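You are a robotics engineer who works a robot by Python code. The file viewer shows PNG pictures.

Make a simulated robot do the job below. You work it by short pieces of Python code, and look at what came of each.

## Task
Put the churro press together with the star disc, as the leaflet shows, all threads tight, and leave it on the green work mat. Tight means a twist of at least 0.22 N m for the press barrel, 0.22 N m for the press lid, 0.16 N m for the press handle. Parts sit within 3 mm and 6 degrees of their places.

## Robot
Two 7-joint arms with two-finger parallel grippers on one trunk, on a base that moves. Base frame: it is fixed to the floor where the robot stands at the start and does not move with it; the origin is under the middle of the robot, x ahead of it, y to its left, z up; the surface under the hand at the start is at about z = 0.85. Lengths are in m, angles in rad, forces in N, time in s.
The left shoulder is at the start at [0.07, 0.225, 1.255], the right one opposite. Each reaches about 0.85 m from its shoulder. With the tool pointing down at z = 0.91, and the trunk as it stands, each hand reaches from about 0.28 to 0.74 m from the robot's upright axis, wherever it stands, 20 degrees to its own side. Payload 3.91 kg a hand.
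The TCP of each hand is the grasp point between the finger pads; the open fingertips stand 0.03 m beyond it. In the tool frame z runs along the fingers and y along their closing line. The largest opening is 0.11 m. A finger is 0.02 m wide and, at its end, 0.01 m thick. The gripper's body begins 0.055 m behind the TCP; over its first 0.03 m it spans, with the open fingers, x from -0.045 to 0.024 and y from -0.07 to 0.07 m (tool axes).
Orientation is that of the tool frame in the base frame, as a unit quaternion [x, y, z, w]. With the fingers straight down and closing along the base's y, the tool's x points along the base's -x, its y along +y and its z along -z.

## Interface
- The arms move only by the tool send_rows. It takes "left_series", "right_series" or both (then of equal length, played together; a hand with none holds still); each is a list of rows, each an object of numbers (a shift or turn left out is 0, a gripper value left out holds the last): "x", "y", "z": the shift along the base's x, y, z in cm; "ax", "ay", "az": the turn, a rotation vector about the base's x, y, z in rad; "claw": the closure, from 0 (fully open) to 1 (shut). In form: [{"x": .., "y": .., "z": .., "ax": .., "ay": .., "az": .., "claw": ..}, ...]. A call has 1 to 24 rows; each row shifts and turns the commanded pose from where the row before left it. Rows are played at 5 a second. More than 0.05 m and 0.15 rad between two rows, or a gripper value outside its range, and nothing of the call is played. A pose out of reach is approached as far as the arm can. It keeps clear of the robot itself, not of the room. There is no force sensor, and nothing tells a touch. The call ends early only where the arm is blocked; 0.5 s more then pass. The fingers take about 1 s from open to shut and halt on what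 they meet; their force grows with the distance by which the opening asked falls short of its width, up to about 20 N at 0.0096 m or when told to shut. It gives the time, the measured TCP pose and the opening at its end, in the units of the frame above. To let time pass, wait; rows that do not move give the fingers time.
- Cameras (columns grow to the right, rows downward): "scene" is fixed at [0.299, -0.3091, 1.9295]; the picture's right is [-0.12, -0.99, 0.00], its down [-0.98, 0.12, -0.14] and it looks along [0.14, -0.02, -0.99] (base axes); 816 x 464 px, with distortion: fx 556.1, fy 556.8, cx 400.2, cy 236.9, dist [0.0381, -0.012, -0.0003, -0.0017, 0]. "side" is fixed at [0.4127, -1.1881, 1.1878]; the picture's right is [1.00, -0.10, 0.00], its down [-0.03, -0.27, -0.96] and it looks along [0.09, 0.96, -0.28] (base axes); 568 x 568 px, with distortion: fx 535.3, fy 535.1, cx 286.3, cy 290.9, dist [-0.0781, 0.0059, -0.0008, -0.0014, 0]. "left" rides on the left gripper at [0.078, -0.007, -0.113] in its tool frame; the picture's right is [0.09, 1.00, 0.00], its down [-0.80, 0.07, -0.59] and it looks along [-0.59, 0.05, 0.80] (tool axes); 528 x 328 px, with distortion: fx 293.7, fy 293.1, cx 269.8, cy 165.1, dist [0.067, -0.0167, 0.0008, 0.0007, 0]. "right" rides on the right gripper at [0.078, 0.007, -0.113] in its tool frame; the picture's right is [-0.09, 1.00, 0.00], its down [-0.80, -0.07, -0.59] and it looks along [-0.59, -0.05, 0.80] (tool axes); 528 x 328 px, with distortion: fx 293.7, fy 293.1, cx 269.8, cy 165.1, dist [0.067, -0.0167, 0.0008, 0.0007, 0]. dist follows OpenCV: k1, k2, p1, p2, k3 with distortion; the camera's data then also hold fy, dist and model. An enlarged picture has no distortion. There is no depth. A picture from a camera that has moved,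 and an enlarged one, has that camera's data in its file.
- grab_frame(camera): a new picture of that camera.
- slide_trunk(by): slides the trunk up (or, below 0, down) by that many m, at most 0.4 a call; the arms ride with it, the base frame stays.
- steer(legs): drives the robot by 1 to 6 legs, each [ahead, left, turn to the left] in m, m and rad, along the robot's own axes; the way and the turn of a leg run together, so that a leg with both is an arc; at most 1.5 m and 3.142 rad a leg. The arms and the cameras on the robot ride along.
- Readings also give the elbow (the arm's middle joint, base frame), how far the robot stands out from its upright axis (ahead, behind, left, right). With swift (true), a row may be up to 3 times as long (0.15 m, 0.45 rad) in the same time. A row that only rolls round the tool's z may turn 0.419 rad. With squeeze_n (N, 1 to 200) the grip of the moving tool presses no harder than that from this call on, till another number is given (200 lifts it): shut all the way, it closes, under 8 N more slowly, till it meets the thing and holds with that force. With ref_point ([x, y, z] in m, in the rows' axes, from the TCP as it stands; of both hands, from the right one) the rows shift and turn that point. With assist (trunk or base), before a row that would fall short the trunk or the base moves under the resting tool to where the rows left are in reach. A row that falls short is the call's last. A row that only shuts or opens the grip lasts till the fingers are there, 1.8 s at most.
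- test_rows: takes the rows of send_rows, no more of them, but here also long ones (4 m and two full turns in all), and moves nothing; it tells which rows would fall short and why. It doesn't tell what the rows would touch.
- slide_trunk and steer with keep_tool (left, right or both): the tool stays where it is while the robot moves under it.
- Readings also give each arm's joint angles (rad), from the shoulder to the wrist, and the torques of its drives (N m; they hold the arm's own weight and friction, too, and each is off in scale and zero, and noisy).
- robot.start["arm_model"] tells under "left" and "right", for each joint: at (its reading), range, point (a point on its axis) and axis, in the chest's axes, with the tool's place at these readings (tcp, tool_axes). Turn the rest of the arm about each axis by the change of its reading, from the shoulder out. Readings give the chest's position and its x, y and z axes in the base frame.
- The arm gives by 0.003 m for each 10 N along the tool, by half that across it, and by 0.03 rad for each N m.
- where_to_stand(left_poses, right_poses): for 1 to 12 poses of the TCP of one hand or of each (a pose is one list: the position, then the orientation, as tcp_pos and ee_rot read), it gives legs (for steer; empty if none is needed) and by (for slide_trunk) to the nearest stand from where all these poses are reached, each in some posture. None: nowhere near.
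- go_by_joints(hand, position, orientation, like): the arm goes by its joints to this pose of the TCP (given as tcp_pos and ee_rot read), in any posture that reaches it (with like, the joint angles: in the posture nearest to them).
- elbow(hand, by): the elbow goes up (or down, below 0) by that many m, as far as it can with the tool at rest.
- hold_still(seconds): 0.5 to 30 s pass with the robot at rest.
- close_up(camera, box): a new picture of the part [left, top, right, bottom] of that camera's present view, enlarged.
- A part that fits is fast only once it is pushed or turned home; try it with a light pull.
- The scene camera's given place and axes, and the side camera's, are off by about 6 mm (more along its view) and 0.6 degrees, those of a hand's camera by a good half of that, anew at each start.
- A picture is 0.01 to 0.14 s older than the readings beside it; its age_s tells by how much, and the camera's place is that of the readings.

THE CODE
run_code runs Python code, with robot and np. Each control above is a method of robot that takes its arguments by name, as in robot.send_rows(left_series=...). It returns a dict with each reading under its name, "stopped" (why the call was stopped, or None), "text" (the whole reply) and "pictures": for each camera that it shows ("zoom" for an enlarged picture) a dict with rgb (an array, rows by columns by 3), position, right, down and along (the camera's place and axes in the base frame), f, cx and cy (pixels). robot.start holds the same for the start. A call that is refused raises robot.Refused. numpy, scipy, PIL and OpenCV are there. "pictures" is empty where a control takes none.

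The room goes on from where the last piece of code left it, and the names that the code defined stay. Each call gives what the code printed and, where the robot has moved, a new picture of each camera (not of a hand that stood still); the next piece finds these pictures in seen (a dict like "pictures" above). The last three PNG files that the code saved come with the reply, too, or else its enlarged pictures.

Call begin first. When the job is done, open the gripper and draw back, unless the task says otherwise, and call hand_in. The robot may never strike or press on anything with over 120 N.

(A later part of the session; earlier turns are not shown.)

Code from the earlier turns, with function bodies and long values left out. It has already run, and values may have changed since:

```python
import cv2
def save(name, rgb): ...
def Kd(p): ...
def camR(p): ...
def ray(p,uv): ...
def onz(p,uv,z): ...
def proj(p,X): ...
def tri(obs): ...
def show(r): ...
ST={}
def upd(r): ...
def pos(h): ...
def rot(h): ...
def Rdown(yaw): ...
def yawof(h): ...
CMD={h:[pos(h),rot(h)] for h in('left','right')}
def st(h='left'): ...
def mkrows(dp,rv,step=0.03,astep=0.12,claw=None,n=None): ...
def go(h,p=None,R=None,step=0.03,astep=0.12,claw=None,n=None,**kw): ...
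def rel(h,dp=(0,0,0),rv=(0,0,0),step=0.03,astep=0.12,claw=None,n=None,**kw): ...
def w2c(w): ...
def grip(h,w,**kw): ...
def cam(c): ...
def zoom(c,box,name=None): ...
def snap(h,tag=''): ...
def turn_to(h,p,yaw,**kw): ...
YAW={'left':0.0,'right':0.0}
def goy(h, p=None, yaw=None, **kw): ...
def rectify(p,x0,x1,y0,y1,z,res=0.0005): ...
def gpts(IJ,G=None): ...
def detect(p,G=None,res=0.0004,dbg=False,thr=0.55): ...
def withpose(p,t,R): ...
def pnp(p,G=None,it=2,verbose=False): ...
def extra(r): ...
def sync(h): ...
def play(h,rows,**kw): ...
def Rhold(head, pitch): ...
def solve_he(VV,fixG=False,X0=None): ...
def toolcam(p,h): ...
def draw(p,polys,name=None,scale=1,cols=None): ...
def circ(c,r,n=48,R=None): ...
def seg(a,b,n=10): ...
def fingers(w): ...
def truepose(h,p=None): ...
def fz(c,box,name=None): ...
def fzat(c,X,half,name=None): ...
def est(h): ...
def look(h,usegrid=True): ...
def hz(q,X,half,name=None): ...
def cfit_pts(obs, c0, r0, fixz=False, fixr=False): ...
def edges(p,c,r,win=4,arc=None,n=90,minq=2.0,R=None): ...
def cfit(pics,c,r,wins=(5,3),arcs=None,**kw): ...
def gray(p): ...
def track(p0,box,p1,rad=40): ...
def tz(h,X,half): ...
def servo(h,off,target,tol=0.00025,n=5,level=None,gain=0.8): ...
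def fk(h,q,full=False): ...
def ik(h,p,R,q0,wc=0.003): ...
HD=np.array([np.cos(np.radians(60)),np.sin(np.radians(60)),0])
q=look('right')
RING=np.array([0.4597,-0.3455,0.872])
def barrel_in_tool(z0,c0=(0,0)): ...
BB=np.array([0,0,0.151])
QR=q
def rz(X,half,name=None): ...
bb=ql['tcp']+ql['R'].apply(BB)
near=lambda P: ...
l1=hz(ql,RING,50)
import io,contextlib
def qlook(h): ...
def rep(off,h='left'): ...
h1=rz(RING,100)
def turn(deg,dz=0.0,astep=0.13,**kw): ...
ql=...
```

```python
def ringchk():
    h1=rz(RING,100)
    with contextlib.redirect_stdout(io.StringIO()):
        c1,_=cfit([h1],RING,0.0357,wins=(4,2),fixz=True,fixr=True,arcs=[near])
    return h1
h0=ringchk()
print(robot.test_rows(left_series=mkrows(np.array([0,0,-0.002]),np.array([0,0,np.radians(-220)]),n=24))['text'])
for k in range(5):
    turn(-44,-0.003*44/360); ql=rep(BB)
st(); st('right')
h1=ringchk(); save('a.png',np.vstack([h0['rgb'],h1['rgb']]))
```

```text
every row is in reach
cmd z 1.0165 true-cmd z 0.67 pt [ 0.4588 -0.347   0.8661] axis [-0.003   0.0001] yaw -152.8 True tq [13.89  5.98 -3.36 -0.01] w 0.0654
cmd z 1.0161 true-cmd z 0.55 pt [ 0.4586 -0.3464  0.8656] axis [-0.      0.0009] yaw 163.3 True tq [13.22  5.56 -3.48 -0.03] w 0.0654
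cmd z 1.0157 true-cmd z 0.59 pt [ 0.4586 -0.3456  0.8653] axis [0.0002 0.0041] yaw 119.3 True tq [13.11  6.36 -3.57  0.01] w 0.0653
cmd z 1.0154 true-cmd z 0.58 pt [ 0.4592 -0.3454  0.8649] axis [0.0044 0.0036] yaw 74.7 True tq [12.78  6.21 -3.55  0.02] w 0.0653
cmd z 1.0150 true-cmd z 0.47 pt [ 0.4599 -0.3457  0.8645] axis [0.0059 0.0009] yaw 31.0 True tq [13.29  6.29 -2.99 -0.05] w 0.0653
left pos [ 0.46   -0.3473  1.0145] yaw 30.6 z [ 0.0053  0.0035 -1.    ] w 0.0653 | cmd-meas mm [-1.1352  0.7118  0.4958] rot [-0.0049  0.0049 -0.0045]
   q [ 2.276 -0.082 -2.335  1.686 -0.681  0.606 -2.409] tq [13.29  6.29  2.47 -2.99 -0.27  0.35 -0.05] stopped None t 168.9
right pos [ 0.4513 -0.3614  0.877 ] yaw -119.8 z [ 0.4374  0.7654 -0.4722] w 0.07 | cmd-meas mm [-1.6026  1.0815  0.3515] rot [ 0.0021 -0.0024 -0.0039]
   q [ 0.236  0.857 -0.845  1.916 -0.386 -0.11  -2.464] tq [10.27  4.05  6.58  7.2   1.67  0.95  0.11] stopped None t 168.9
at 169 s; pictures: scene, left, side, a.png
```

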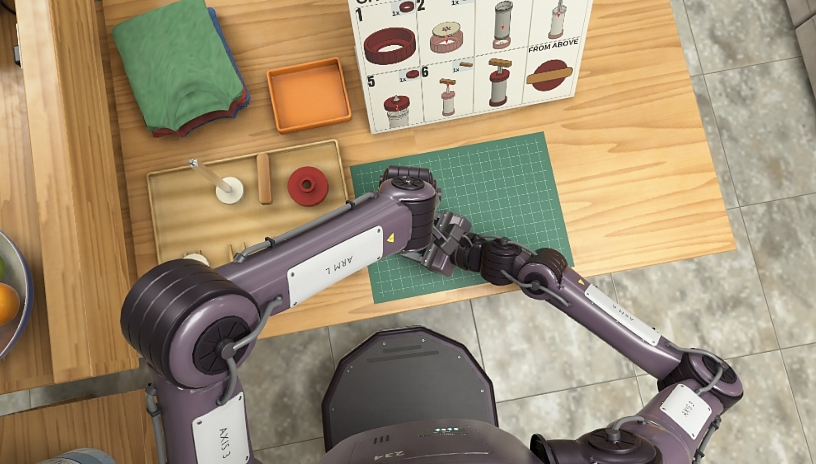

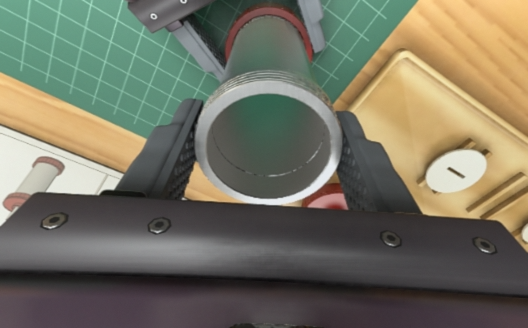

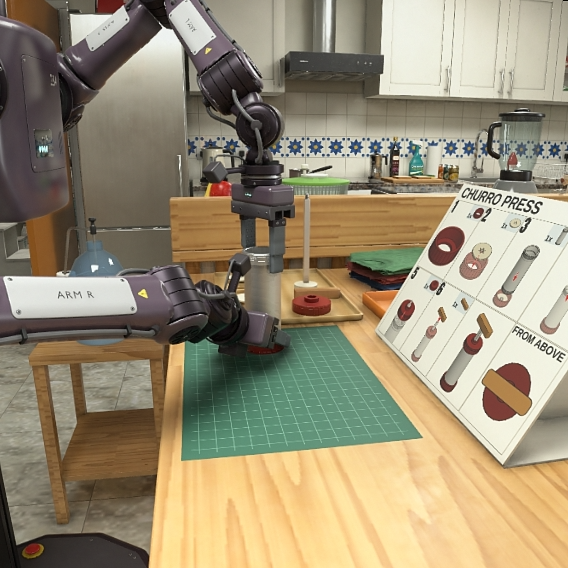

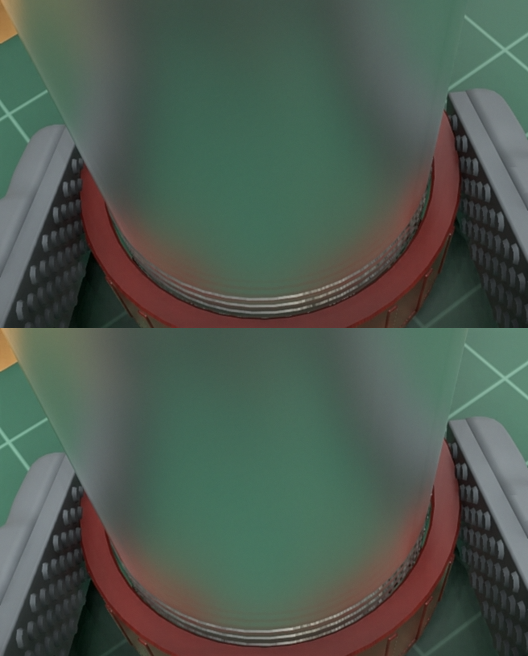

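```python
rel('left',[0,0,0.001]); grip('left',0.078); ql=rep(BB)
turn(-20-YAW['left'],astep=0.3); ql=rep(BB); st()
t1,c=barrel_in_tool(0.001); print(c, ql['tcp']+ql['R'].apply(c))
s3=fzat('side',[0.46,-0.345,0.97],80,'b.png')
```

```text
cmd z 1.0160 true-cmd z -2.45 pt [ 0.4589 -0.3452  0.8626] axis [0.0039 0.0024] yaw 30.5 True tq [15.01  7.88 -4.33  0.01] w 0.078
cmd z 1.0160 true-cmd z -2.76 pt [ 0.4592 -0.3461  0.8622] axis [-0.0015  0.001 ] yaw -19.3 True tq [16.67  4.14 -1.99  0.07] w 0.078
left pos [ 0.4588 -0.3472  1.0128] yaw -19.1 z [ 0.0003  0.002  -1.    ] w 0.078 | cmd-meas mm [0.0648 0.6118 3.1958] rot [-0.0032  0.0012 -0.0095]
   q [ 1.902  0.101 -1.902  1.574 -1.272  0.325  2.702] tq [16.67  4.14  6.69 -1.99 -0.38 -0.02  0.07] stopped None t 174.3
circle [-0.0012  0.0001 -0.0004] dia 0.0556 err 0.32 [62]
circle [-0.0011  0.0001 -0.0016] dia 0.0652 err 0.21 [69]
[-0.0011  0.0001 -0.001 ] [ 0.4605 -0.3466  1.0142]
at 174 s; pictures: scene, left, side, b.png
```

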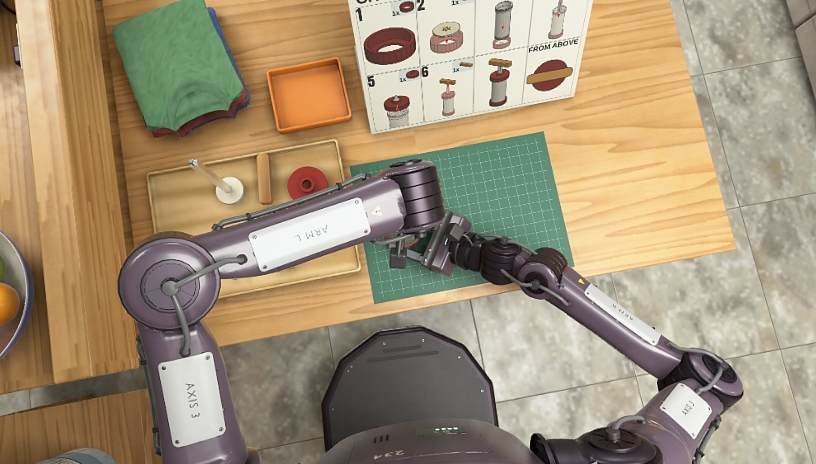

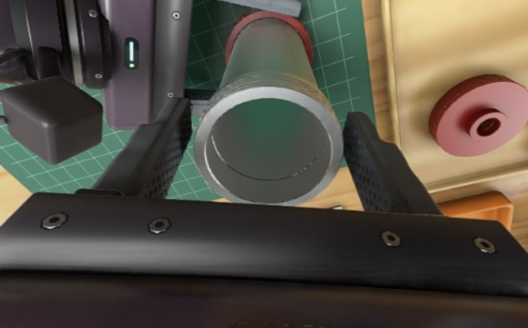

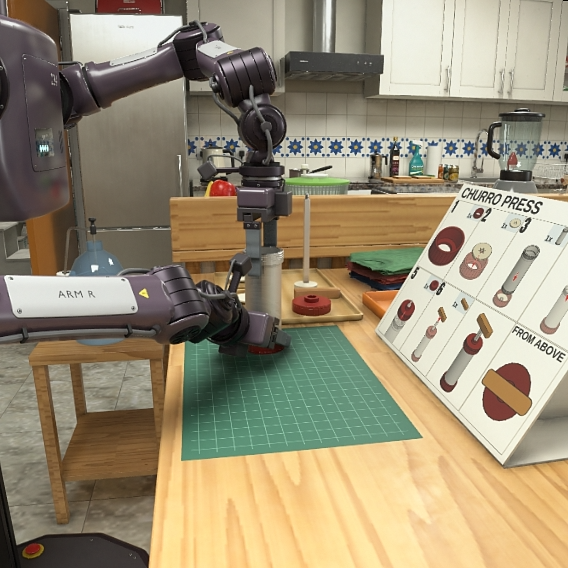

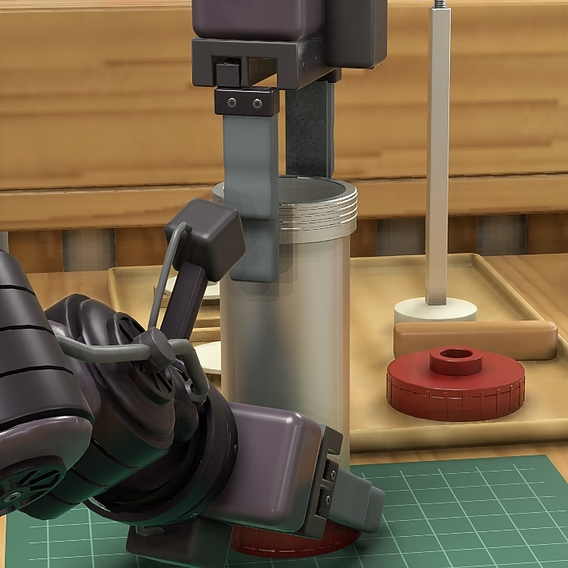

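```python
def qbarrel(z0=0.001):
    with contextlib.redirect_stdout(io.StringIO()): t1,c=barrel_in_tool(z0)
    return c
def regrip_barrel(sq=12):
    for k in range(3):
        c=qbarrel(); print('in tool',c*1e3)
        if np.abs(c[:2]).max()<0.0005 and abs(c[2]-0.001)<0.001: break
        rel('left',rot('left').apply([c[0],c[1],c[2]-0.001])*0.9)
    grip('left',0.0,squeeze_n=sq); c=qbarrel(); print('held',c*1e3); return c
c=regrip_barrel(); BB=np.array([0,0,c[2]+0.150]); ql=rep(BB)
for k in range(7):
    turn(-44,-0.0033*44/360); ql=rep(BB)
    if abs(ST['left_joint torques'][6])>0.25: break
print('in tool',qbarrel()*1e3)
h1=ringchk(); save('a.png',np.vstack([h0['rgb'],h1['rgb']]))
```

```text
in tool [-1.1264  0.0831 -0.9744]
in tool [ 0.4684 -0.1522  0.3739]
held [ 0.182  -0.0454  0.3411]
cmd z 1.0178 true-cmd z -2.52 pt [ 0.4609 -0.3461  0.8649] axis [0.0045 0.0024] yaw -19.5 True tq [16.46  4.8  -2.17  0.05] w 0.0645
cmd z 1.0174 true-cmd z -2.56 pt [ 0.4602 -0.3465  0.8645] axis [-0.0002  0.0003] yaw -62.7 True tq [17.19  4.47 -3.43 -0.09] w 0.0645
cmd z 1.0170 true-cmd z -2.40 pt [ 0.4598 -0.3467  0.8642] axis [-0.003   0.0026] yaw -107.1 True tq [15.59  5.79 -3.29 -0.04] w 0.0645
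cmd z 1.0166 true-cmd z -2.46 pt [ 0.459  -0.3471  0.8638] axis [-0.0032  0.0001] yaw -150.9 True tq [14.61  5.91 -3.88 -0.02] w 0.0645
cmd z 1.0162 true-cmd z -2.41 pt [ 0.459  -0.3466  0.8634] axis [-0.0037  0.0027] yaw 164.9 True tq [14.63  5.97 -4.51 -0.05] w 0.0644
cmd z 1.0158 true-cmd z -2.53 pt [ 0.459  -0.3458  0.8629] axis [-0.0011  0.0025] yaw 121.1 True tq [14.85  6.42 -5.14 -0.07] w 0.0644
cmd z 1.0154 true-cmd z -2.32 pt [ 0.4595 -0.3455  0.8627] axis [-0.0017  0.0065] yaw 76.9 True tq [14.08  7.55 -4.61  0.06] w 0.0644
cmd z 1.0149 true-cmd z -2.47 pt [ 0.46   -0.3458  0.8621] axis [0.0019 0.0016] yaw 33.4 True tq [13.26  6.6  -3.49  0.02] w 0.0644
in tool [ 0.4908 -0.0449 -0.0647]
at 187 s; pictures: scene, left, side, a.png
```

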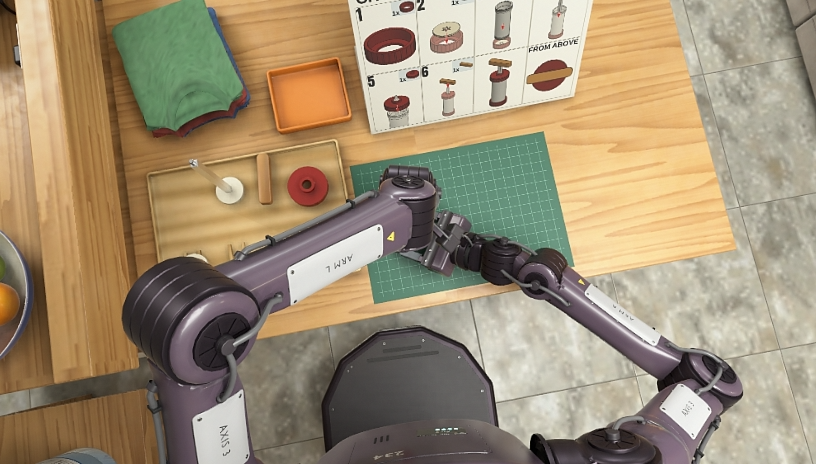

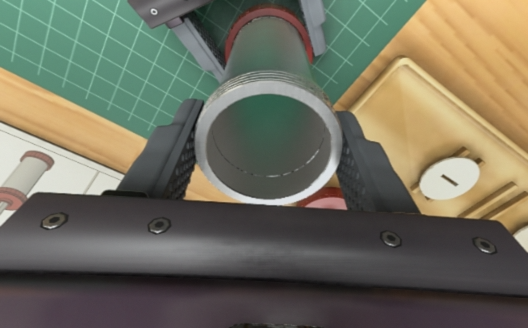

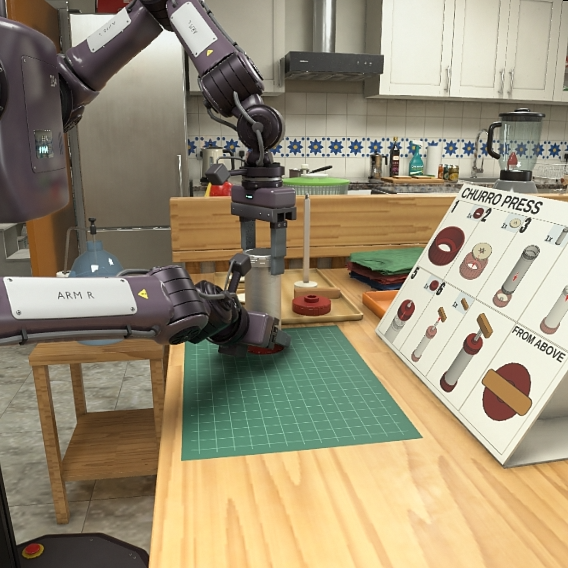

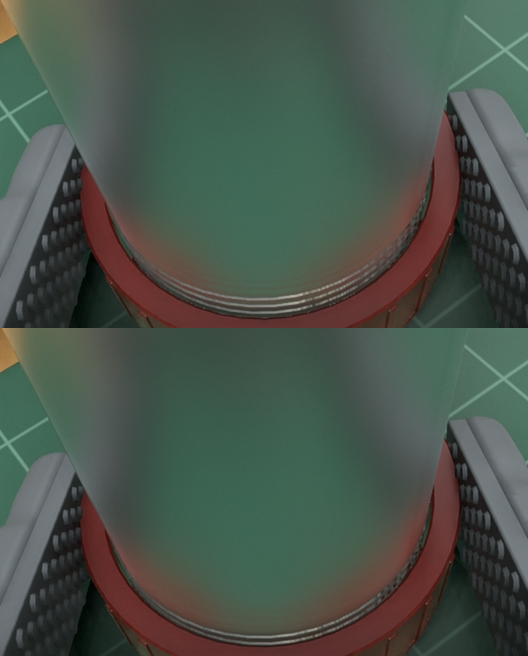

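```python
def rewind(w,to=-20):
    grip('left',w); turn(to-YAW['left'],astep=0.3)
rewind(0.078)
c=regrip_barrel(); BB=np.array([0,0,c[2]+0.150]); ql=rep(BB)
for k in range(10):
    turn(-31,-0.003*31/360); ql=rep(BB)
    if abs(ST['left_joint torques'][6])>0.2: break
print('in tool',qbarrel()*1e3,YAW)
h1=ringchk(); save('a.png',np.vstack([h0['rgb'],h1['rgb']]))
```

```text
in tool [ 0.3038 -0.0818 -1.1361]
in tool [ 0.2386 -0.363   0.6684]
held [-0.1098 -0.0455  0.7637]
cmd z 1.0169 true-cmd z -3.80 pt [ 0.4603 -0.3458  0.8623] axis [0.0022 0.0014] yaw -19.4 True tq [16.46  3.88 -2.8   0.08] w 0.0652
cmd z 1.0166 true-cmd z -3.80 pt [ 0.4603 -0.3466  0.8621] axis [ 0.0023 -0.0023] yaw -50.2 True tq [16.77  5.17 -3.23  0.02] w 0.0652
cmd z 1.0164 true-cmd z -3.87 pt [ 0.4598 -0.3468  0.8617] axis [ 0.0003 -0.0015] yaw -81.2 True tq [15.31  5.41 -2.59  0.09] w 0.0652
cmd z 1.0161 true-cmd z -3.88 pt [ 0.4595 -0.3471  0.8615] axis [-0.0026 -0.0016] yaw -112.1 True tq [15.38  4.67 -3.24  0.02] w 0.0652
cmd z 1.0158 true-cmd z -3.86 pt [ 0.4591 -0.3471  0.8612] axis [-0.007  -0.0001] yaw -142.8 True tq [15.26  5.41 -3.6   0.05] w 0.0652
cmd z 1.0156 true-cmd z -4.05 pt [ 0.4586 -0.3468  0.8608] axis [-0.0066  0.0005] yaw -174.0 True tq [15.38  6.55 -4.11 -0.06] w 0.0652
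cmd z 1.0153 true-cmd z -2.31 pt [ 0.459  -0.3464  0.8622] axis [-0.0013  0.002 ] yaw 154.5 False tq [13.4   5.99 -4.27  0.03] w 0.0652
cmd z 1.0151 true-cmd z -3.90 pt [ 0.459  -0.346   0.8604] axis [0.0025 0.0042] yaw 123.8 True tq [14.17  6.27 -4.82 -0.07] w 0.0652
cmd z 1.0148 true-cmd z -3.82 pt [ 0.459  -0.3456  0.8602] axis [-0.0013  0.0057] yaw 92.9 True tq [14.5   5.46 -3.92 -0.02] w 0.0652
cmd z 1.0145 true-cmd z -4.02 pt [ 0.4595 -0.3457  0.8598] axis [-0.0003  0.003 ] yaw 61.9 True tq [14.03  5.9  -4.09 -0.04] w 0.0652
cmd z 1.0143 true-cmd z -4.08 pt [ 0.4599 -0.3458  0.8594] axis [0.0009 0.0013] yaw 31.1 True tq [13.83  6.46 -4.32 -0.04] w 0.0652
in tool [0.2068 0.0036 0.3081] {'left': -330.0, 'right': 0.0}
at 207 s; pictures: scene, side, a.png
```

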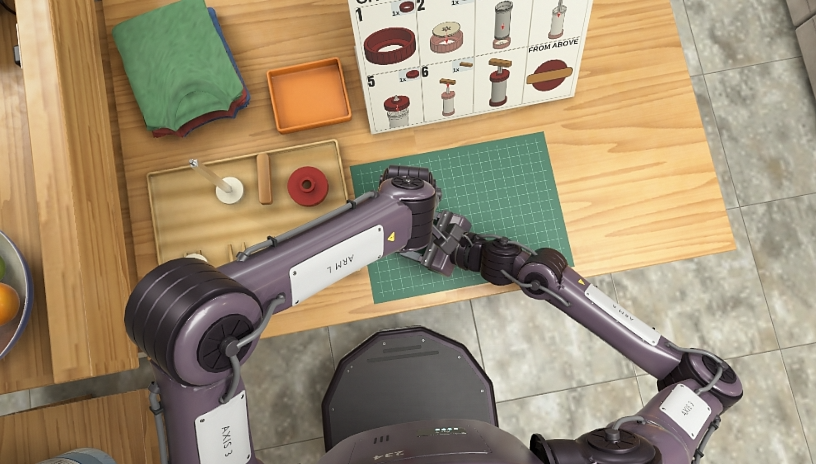

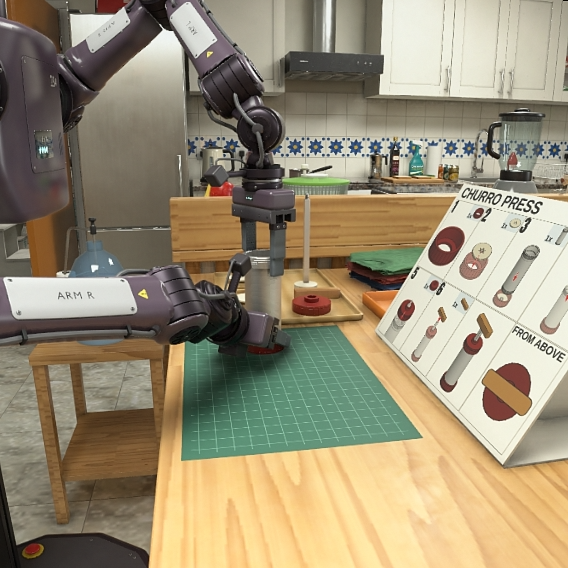

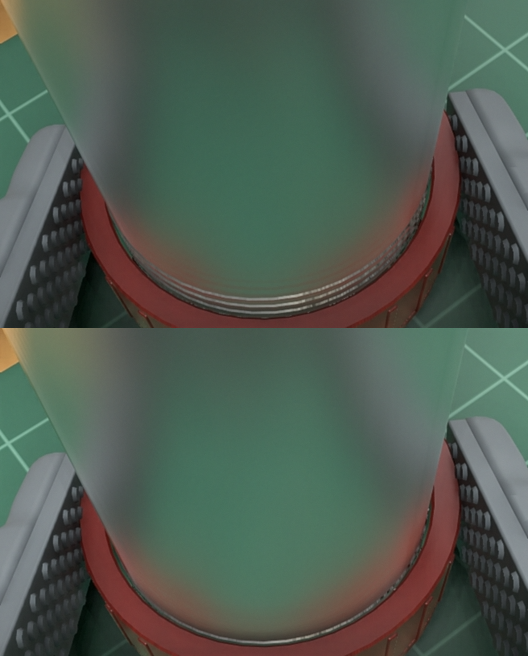

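```python
def resync(h='left'):
    q=qlook(h); 
    if q['grid']: CMD[h]=[q['tcp'].copy(),CMD[h][1]]
    else: CMD[h]=[pos(h),CMD[h][1]]
rewind(0.078); CMD['left'][0][2]-=0.004
c=regrip_barrel(); resync(); BB=np.array([0,0,c[2]+0.150]); ql=rep(BB)
for k in range(3):
    turn(-31,-0.003*31/360); ql=rep(BB)
    if abs(ST['left_joint torques'][6])>0.2: break
else:
  for k in range(14):
    turn(-8,-0.003*8/360); ql=rep(BB)
    if abs(ST['left_joint torques'][6])>0.2: break
print('in tool',qbarrel()*1e3,YAW); st(); st('right')
h1=ringchk(); save('a.png',np.vstack([h0['rgb'],h1['rgb']]))
```

```text
in tool [-0.3999  0.36   -1.3357]
in tool [ 0.5012 -0.1386  1.0228]
in tool [-0.2313  0.2022  0.4718]
held [-0.6388 -0.0758  0.8608]
cmd z 1.0105 true-cmd z 0.02 pt [ 0.4601 -0.346   0.8596] axis [0.0025 0.0003] yaw -19.4 True tq [15.62  3.51 -1.83  0.08] w 0.0655
cmd z 1.0102 true-cmd z -0.04 pt [ 0.4594 -0.346   0.8593] axis [-0.0022 -0.0002] yaw -49.8 True tq [15.63  4.03 -2.94 -0.05] w 0.0655
cmd z 1.0099 true-cmd z -0.17 pt [ 0.4595 -0.3458  0.8589] axis [-0.0003  0.0028] yaw -80.8 True tq [15.04  4.33 -3.37 -0.04] w 0.0655
cmd z 1.0097 true-cmd z -0.14 pt [ 0.4593 -0.3468  0.8587] axis [-0.0019 -0.0027] yaw -112.0 True tq [14.54  4.99 -2.51  0.02] w 0.0655
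cmd z 1.0096 true-cmd z -0.11 pt [ 0.4594 -0.3467  0.8587] axis [-0.0032 -0.002 ] yaw -120.0 True tq [16.12  5.42 -3.88 -0.06] w 0.0655
cmd z 1.0096 true-cmd z -0.11 pt [ 0.4592 -0.3469  0.8586] axis [-0.0039 -0.0005] yaw -127.3 True tq [15.19  4.93 -2.87  0.02] w 0.0655
cmd z 1.0095 true-cmd z -0.13 pt [ 0.4592 -0.3469  0.8585] axis [-0.0043 -0.0014] yaw -135.8 True tq [14.88  6.09 -4.15 -0.04] w 0.0655
cmd z 1.0094 true-cmd z -0.12 pt [ 0.4592 -0.3467  0.8584] axis [-0.0038 -0.0007] yaw -142.8 True tq [16.01  5.95 -4.54  0.01] w 0.0655
cmd z 1.0094 true-cmd z -0.13 pt [ 0.4588 -0.3469  0.8584] axis [-0.0054 -0.0023] yaw -150.6 True tq [14.77  5.83 -3.54 -0.12] w 0.0655
cmd z 1.0093 true-cmd z -0.05 pt [ 0.4589 -0.3467  0.8584] axis [-0.0044 -0.0024] yaw -158.3 True tq [15.74  5.89 -3.61 -0.25] w 0.0655
in tool [-0.4631 -0.0224  0.6289] {'left': -161.0, 'right': 0.0}
left pos [ 0.4594 -0.3466  1.0097] yaw -159.4 z [-0.0039 -0.0007 -1.    ] w 0.0655 | cmd-meas mm [ 0.3938  0.5487 -0.4131] rot [ 0.0021 -0.0038 -0.0223]
   q [ 2.194 -0.031 -2.258  1.662 -0.81   0.562  0.48 ] tq [15.74  5.89  4.   -3.61 -0.33  0.32 -0.25] stopped None t 222.2
right pos [ 0.451  -0.3614  0.8767] yaw -120.3 z [ 0.4449  0.7616 -0.4713] w 0.07 | cmd-meas mm [-1.3026  1.0815  0.6515] rot [ 0.0017 -0.0011  0.0051]
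   q [ 0.23   0.859 -0.843  1.923 -0.379 -0.117 -2.464] tq [10.12  4.3   6.51  6.98  1.58  0.8  -0.03] stopped None t 222.2
at 222 s; pictures: scene, left, side, a.png
```

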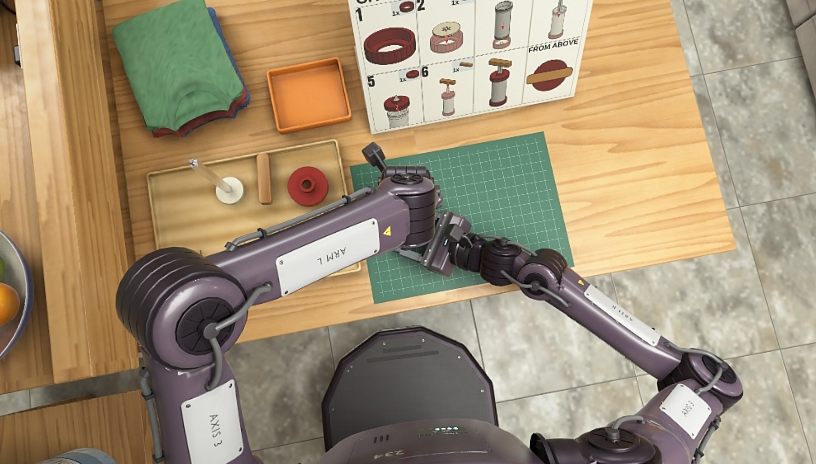

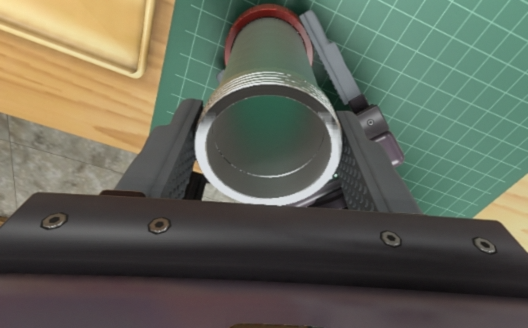

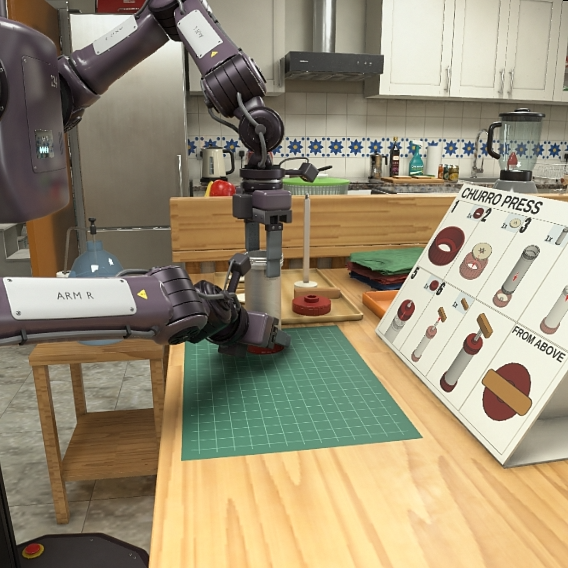

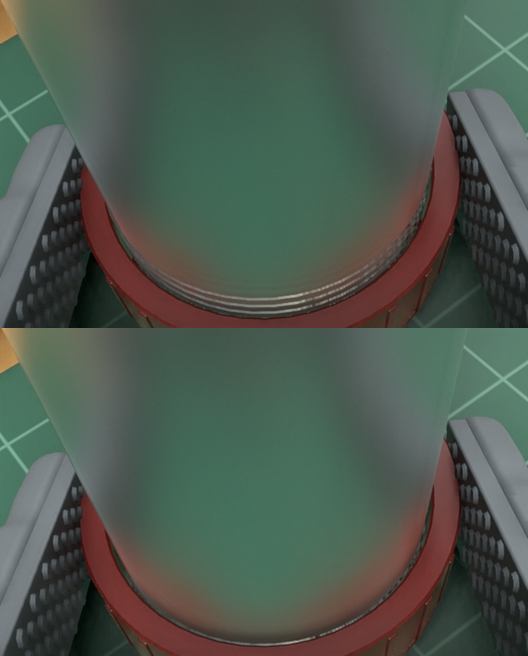

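```python
def tq7(n=4):
    v=[ST['left_joint torques'][6]]
    for i in range(n-1): upd(robot.hold_still(seconds=0.5)); v.append(ST['left_joint torques'][6])
    return np.array(v)
def yawtrue():
    q=qlook('left'); y=q['R'].as_matrix()[:,1]; a=np.degrees(np.arctan2(-y[0],y[1])); return (a-YAW['left']+180)%360-180,q
print(tq7(5))
for k in range(8):
    turn(-3); t=tq7(3); lag,ql=yawtrue(); print(YAW['left'],'lag %.2f'%lag,t,t.mean())
    if t.mean()<-0.42: break
h1=ringchk(); save('a.png',np.vstack([h0['rgb'],h1['rgb']]))
```

```text
[-0.25 -0.21 -0.17 -0.23 -0.23]
-164.0 lag 1.42 [-0.19 -0.23 -0.27] -0.23
-167.0 lag 1.08 [-0.14 -0.2  -0.12] -0.15333333333333335
-170.0 lag 1.20 [-0.12 -0.13 -0.09] -0.11333333333333333
-173.0 lag 0.90 [-0.06 -0.15 -0.05] -0.08666666666666667
-176.0 lag 1.44 [-0.33 -0.28 -0.25] -0.2866666666666667
-179.0 lag 1.56 [-0.31 -0.29 -0.34] -0.3133333333333333
-182.0 lag 1.33 [-0.35 -0.4  -0.34] -0.36333333333333334
-185.0 lag 1.57 [-0.38 -0.38 -0.34] -0.3666666666666667
at 237 s; pictures: scene, left, side, a.png
```

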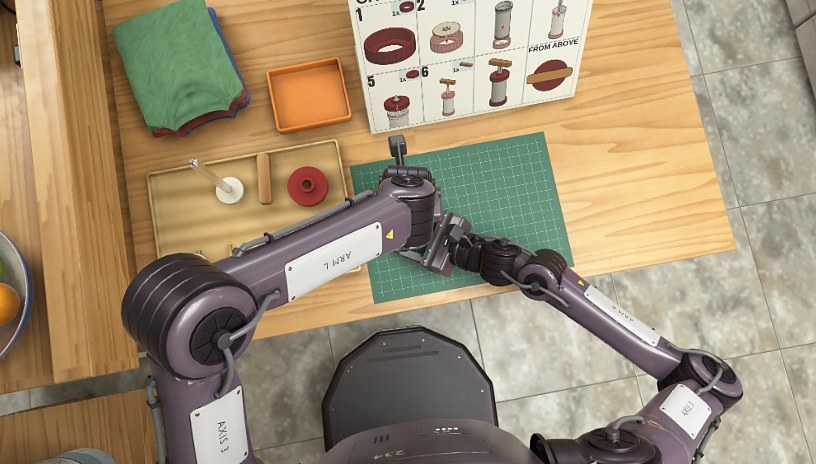

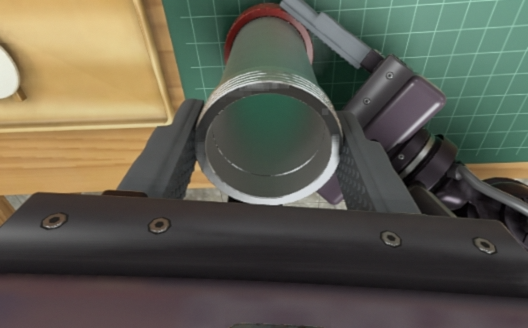

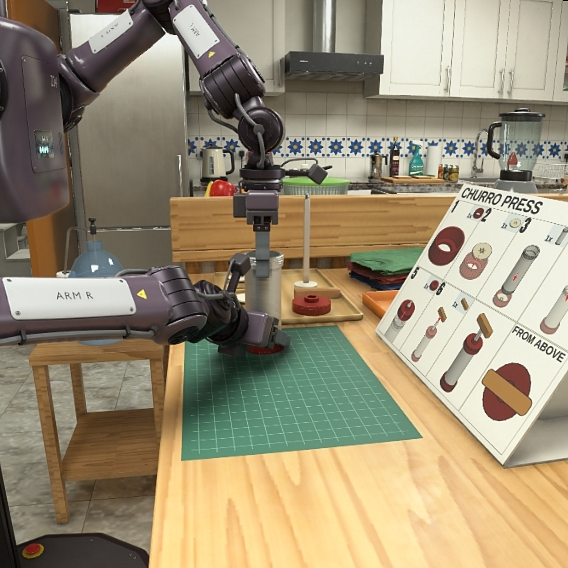

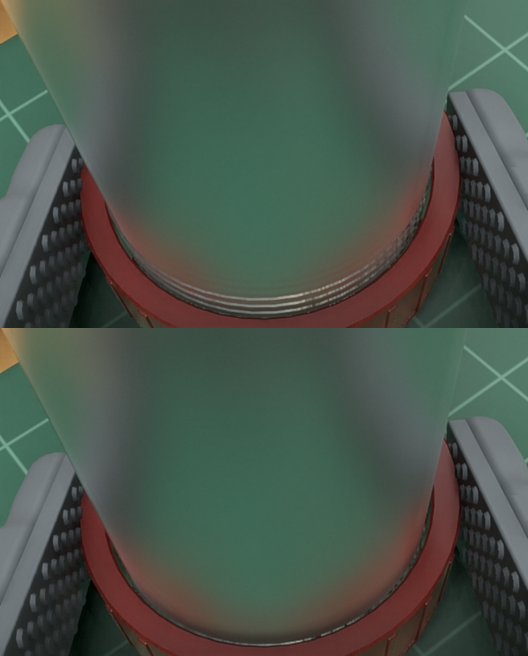

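```python
def seam():
    a=zoom('right',[230,150,340,218])['rgb']; b=fz('side',[240,245,290,275])['rgb']
    b=cv2.resize(np.asarray(b),(328,328)); c=zoom('left',[215,60,325,128])['rgb']
    return np.hstack([a,b,c])
ims=[seam()]
for k in range(3):
    turn(-5); t=tq7(3); lag,ql=yawtrue(); print(YAW['left'],'lag %.2f'%lag,t,t.mean(),ST['left_width'],ST['right_width']); ims.append(seam())
    if t.mean()<-0.55: break
save('a.png',np.vstack(ims))
```

```text
-190.0 lag 1.68 [-0.48 -0.44 -0.37] -0.43 0.0649 0.07
-195.0 lag 1.54 [-0.22 -0.27 -0.27] -0.25333333333333335 0.0654 0.07
-200.0 lag 1.26 [-0.29 -0.24 -0.14] -0.22333333333333336 0.0654 0.07
at 242 s; pictures: scene, left, side, a.png
```

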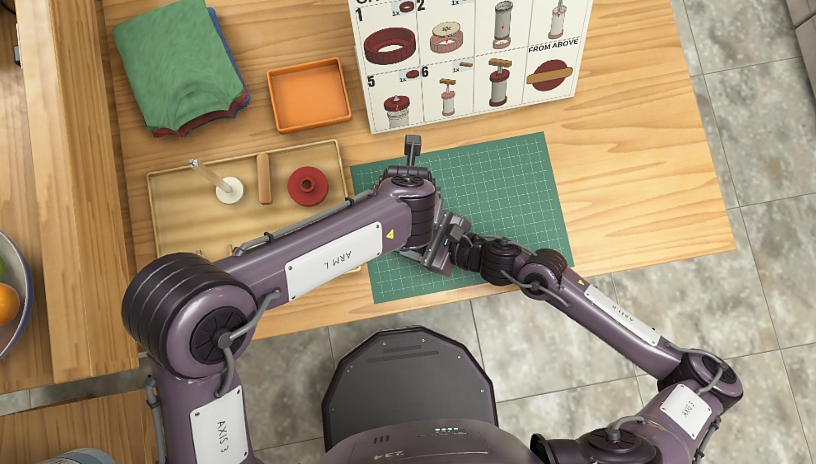

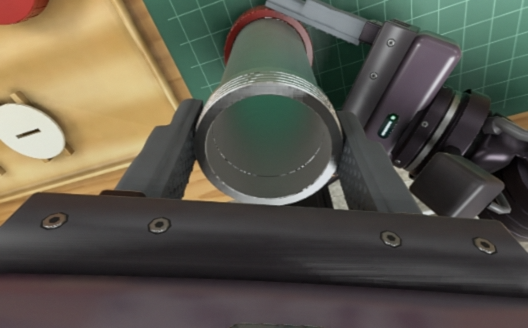

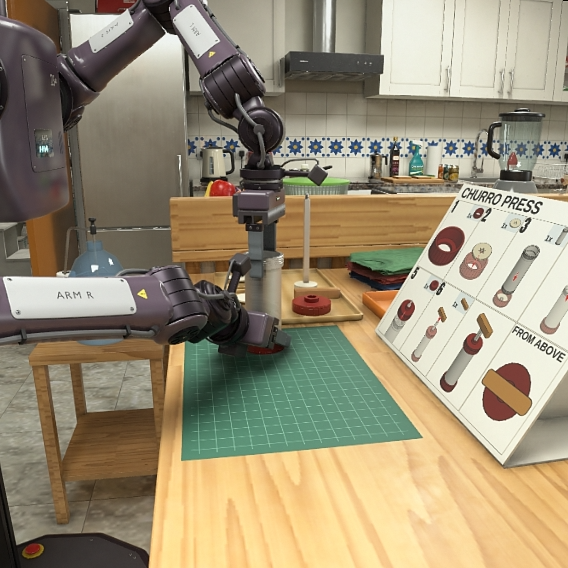

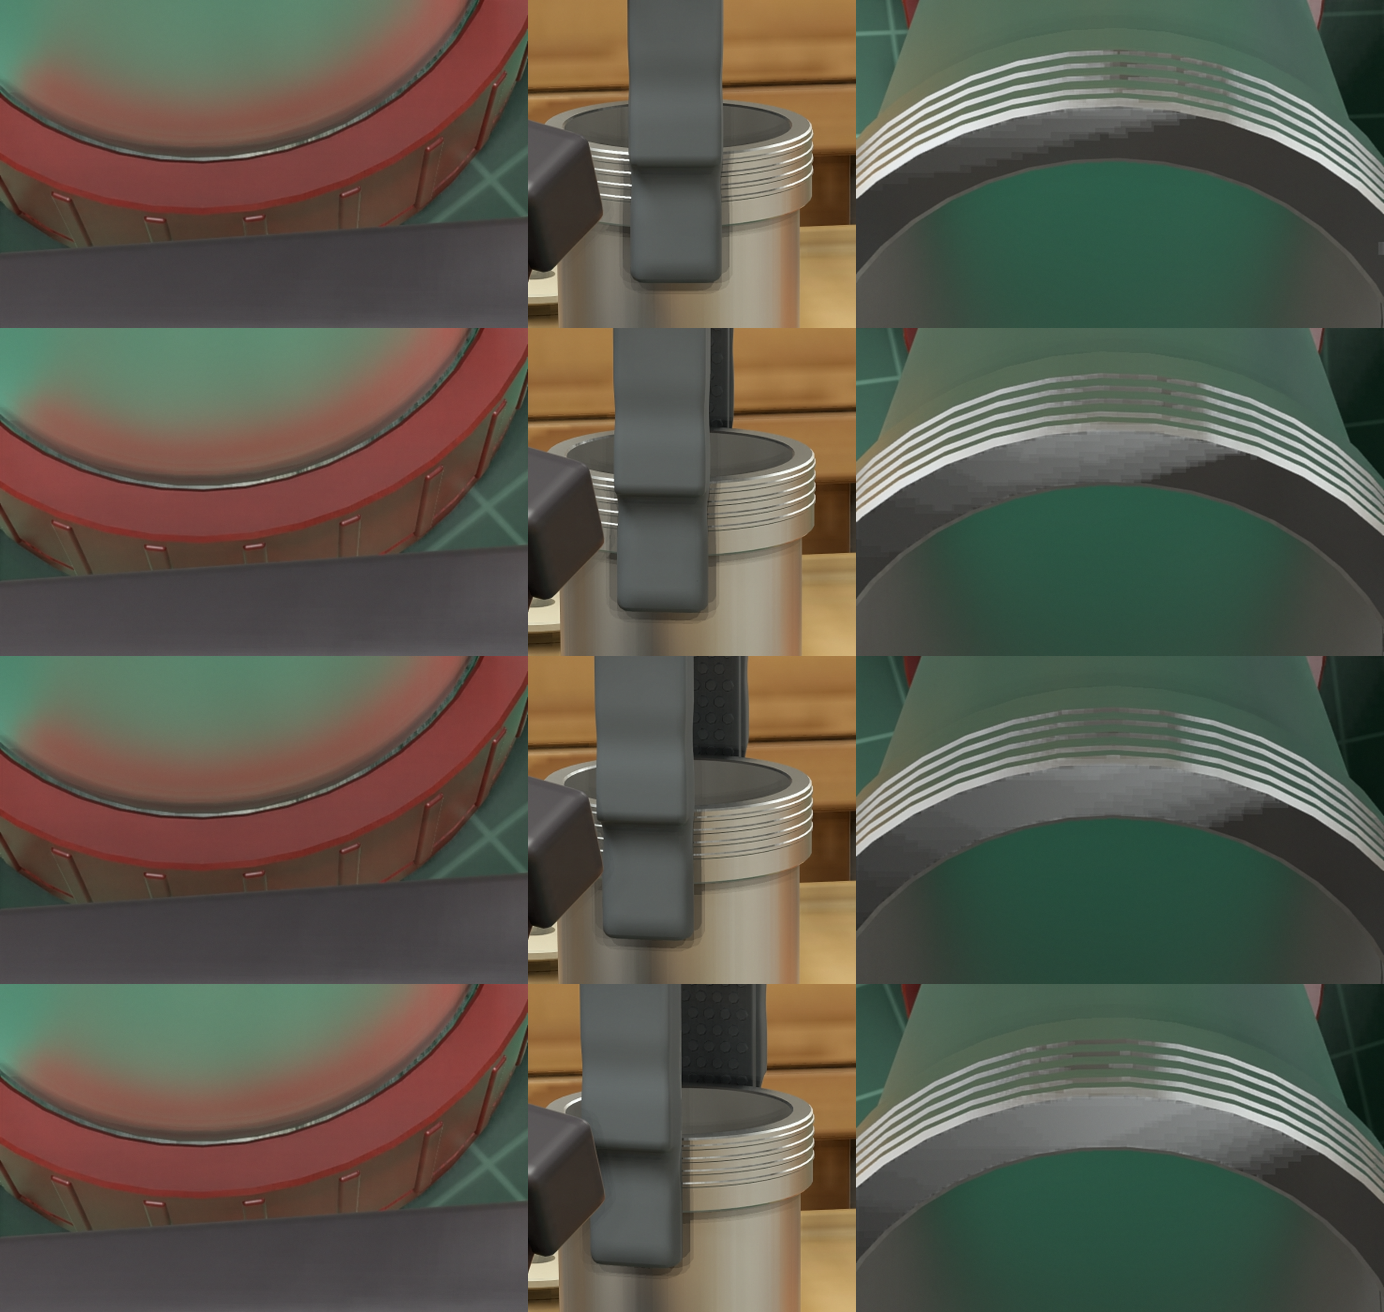

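```python
turn(1.0); grip('left',0.078); turn(-90-YAW['left'],astep=0.3); resync()
rel('left',[0,0,0.045],step=0.02); resync(); st()
ql=look('left'); b2=hz(ql,[0.46,-0.346,1.008],110); s2=fzat('side',[0.46,-0.346,1.008],47)
cb,rb=cfit([b2,s2],np.array([0.46,-0.346,1.0085]),0.0278,wins=(6,3),arcs=[None,lambda P:P[0]>0.45])
cbo,rbo=cfit([b2,s2],cb,0.0326,wins=(4,2),arcs=[None,lambda P:P[0]>0.45])
draw(b2,[circ(cb,rb),circ(cbo,rbo)],'a.png',2)
goy('left',[0.46,-0.30,1.13]); goy('left',[0.575,-0.03,1.13],claw=w2c(0.04)); st()
q1=look('left',False); p1=hz(q1,[0.575,-0.022,1.06],45,'b.png'); s1=fzat('side',[0.575,-0.022,1.05],47,'c.png')
```

```text
left pos [ 0.4581 -0.3466  1.053 ] yaw -89.4 z [-0.0028 -0.0028 -1.    ] w 0.0783 | cmd-meas mm [ 1.2773 -0.4331  0.6095] rot [ 0.0032 -0.0014 -0.0053]
   q [ 2.061  0.091 -1.96   1.602 -1.21   0.476  1.513] tq [16.    5.9   6.47 -3.25 -0.41  0.03  0.13] stopped None t 246.1
grid (51, 51) true-est [ 0.5607 -0.2359  0.3192] rot [-1.9298 -1.7447  3.5043]
circle [ 0.4595 -0.3466  1.0086] dia 0.0556 err 0.36 [90, 48]
circle [ 0.4594 -0.347   1.008 ] dia 0.0651 err 0.31 [84, 41]
left pos [ 0.575  -0.0283  1.1312] yaw -89.0 z [-0.0014 -0.0014 -1.    ] w 0.0402 | cmd-meas mm [-0.  -1.7 -1.2] rot [ 0.0018 -0.     -0.011 ]
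   q [ 2.323  0.483 -2.485  1.321 -1.258  0.75   0.663] tq [16.59 -1.96  3.89 -4.99 -0.38  0.01  0.08] stopped None t 250.8
at 251 s; pictures: scene, left, side, a.png, b.png, c.png
```

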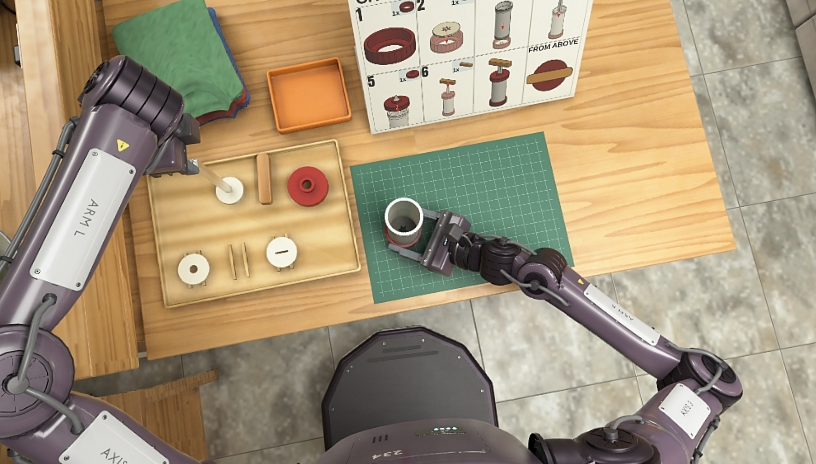

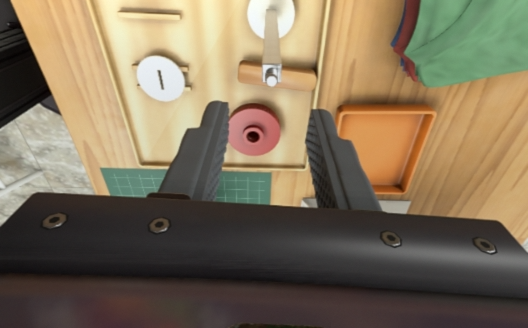

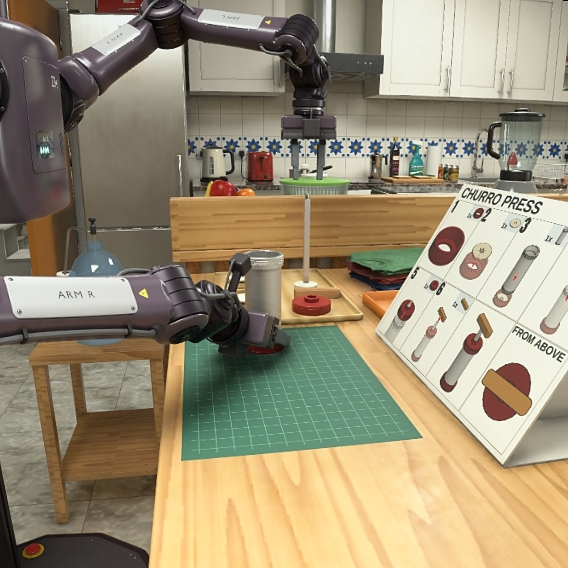

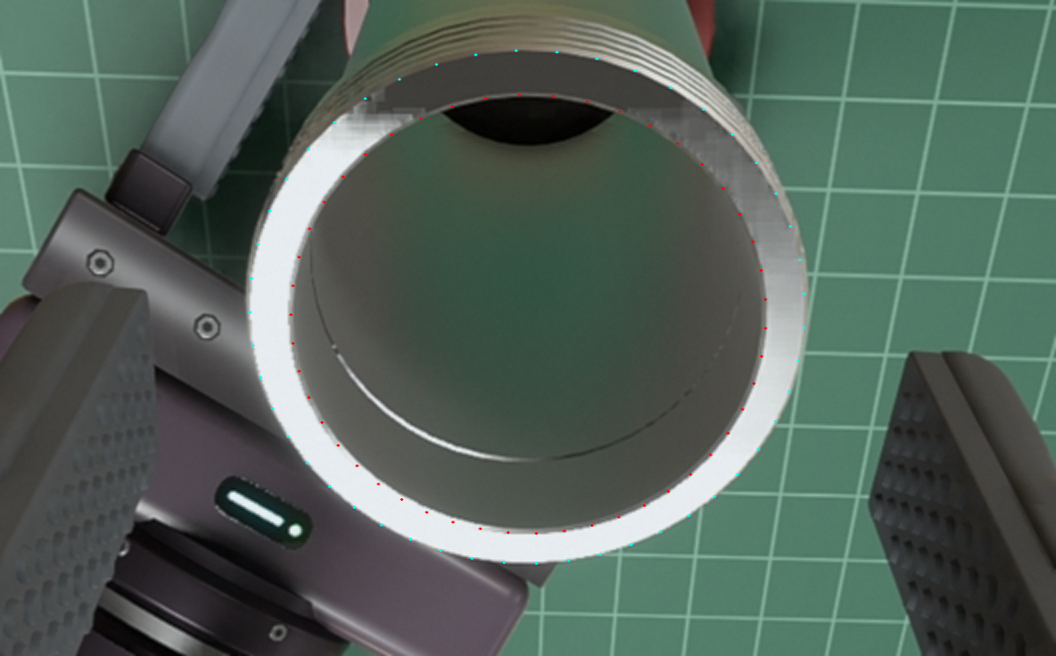

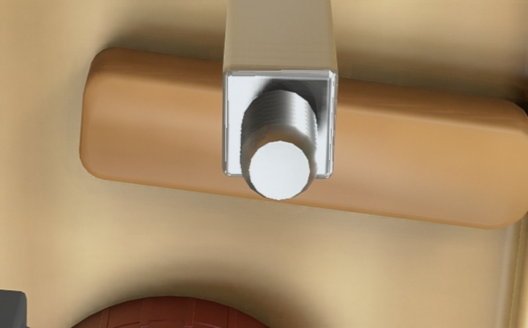

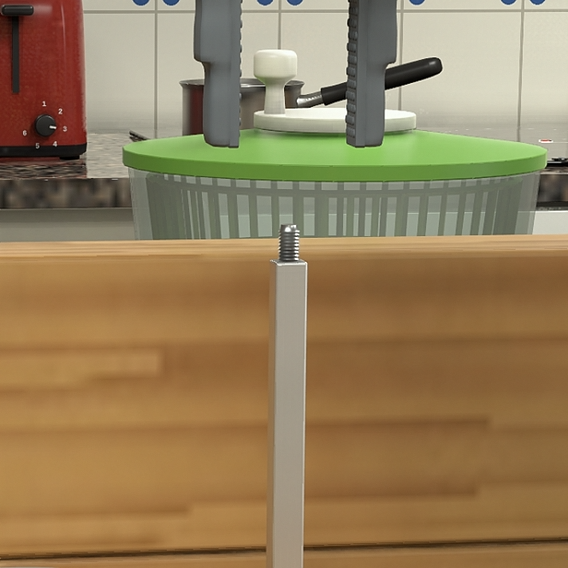

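```python
BAR=np.array([0.4595,-0.3467,1.0083])
stud=tri([(p1,(278.5,169)),(s1,(289.5,225))]); print('stud top',stud)
sh=tri([(p1,(278.5,124)),(s1,(288.5,262))]); print('shoulder',sh)
C=onz(p1,[(222,68),(337,70),(334,178),(223,176)],sh[2]); print(C,C.mean(0)); 
for i in range(4):
    d=C[(i+1)%4]-C[i]; print(np.linalg.norm(d),np.degrees(np.arctan2(d[1],d[0])))
s4=fzat('side',[0.575,-0.022,0.87],47); 
goy('left',[0.576,-0.045,1.125]); q1=look('left',False); p2=hz(q1,[0.576,-0.022,0.87],45)
cp,rp=cfit([p2,s4],np.array([0.576,-0.022,0.868]),0.026,wins=(12,6,3))
draw(p2,[circ(cp,rp)],'a.png',2);draw(s4,[circ(cp,rp)],'b.png',2);
```

```text
stud top [ 0.5764 -0.0179  1.0719]
shoulder [ 0.5764 -0.0179  1.0586]
[[ 0.5694 -0.0125  1.0586]
 [ 0.5812 -0.0116  1.0586]
 [ 0.5823 -0.0231  1.0586]
 [ 0.5704 -0.024   1.0586]] [ 0.5758 -0.0178  1.0586]
0.011911947921314184 4.496025548616533
0.011513680085935996 -84.74195002349325
0.011935447212210981 -175.58617403676905
0.011496269536992681 95.14213929897986
circle [ 0.5764 -0.0212  0.8678] dia 0.0530 err 0.40 [31, 87]
at 252 s; pictures: scene, left, side, a.png, b.png
```

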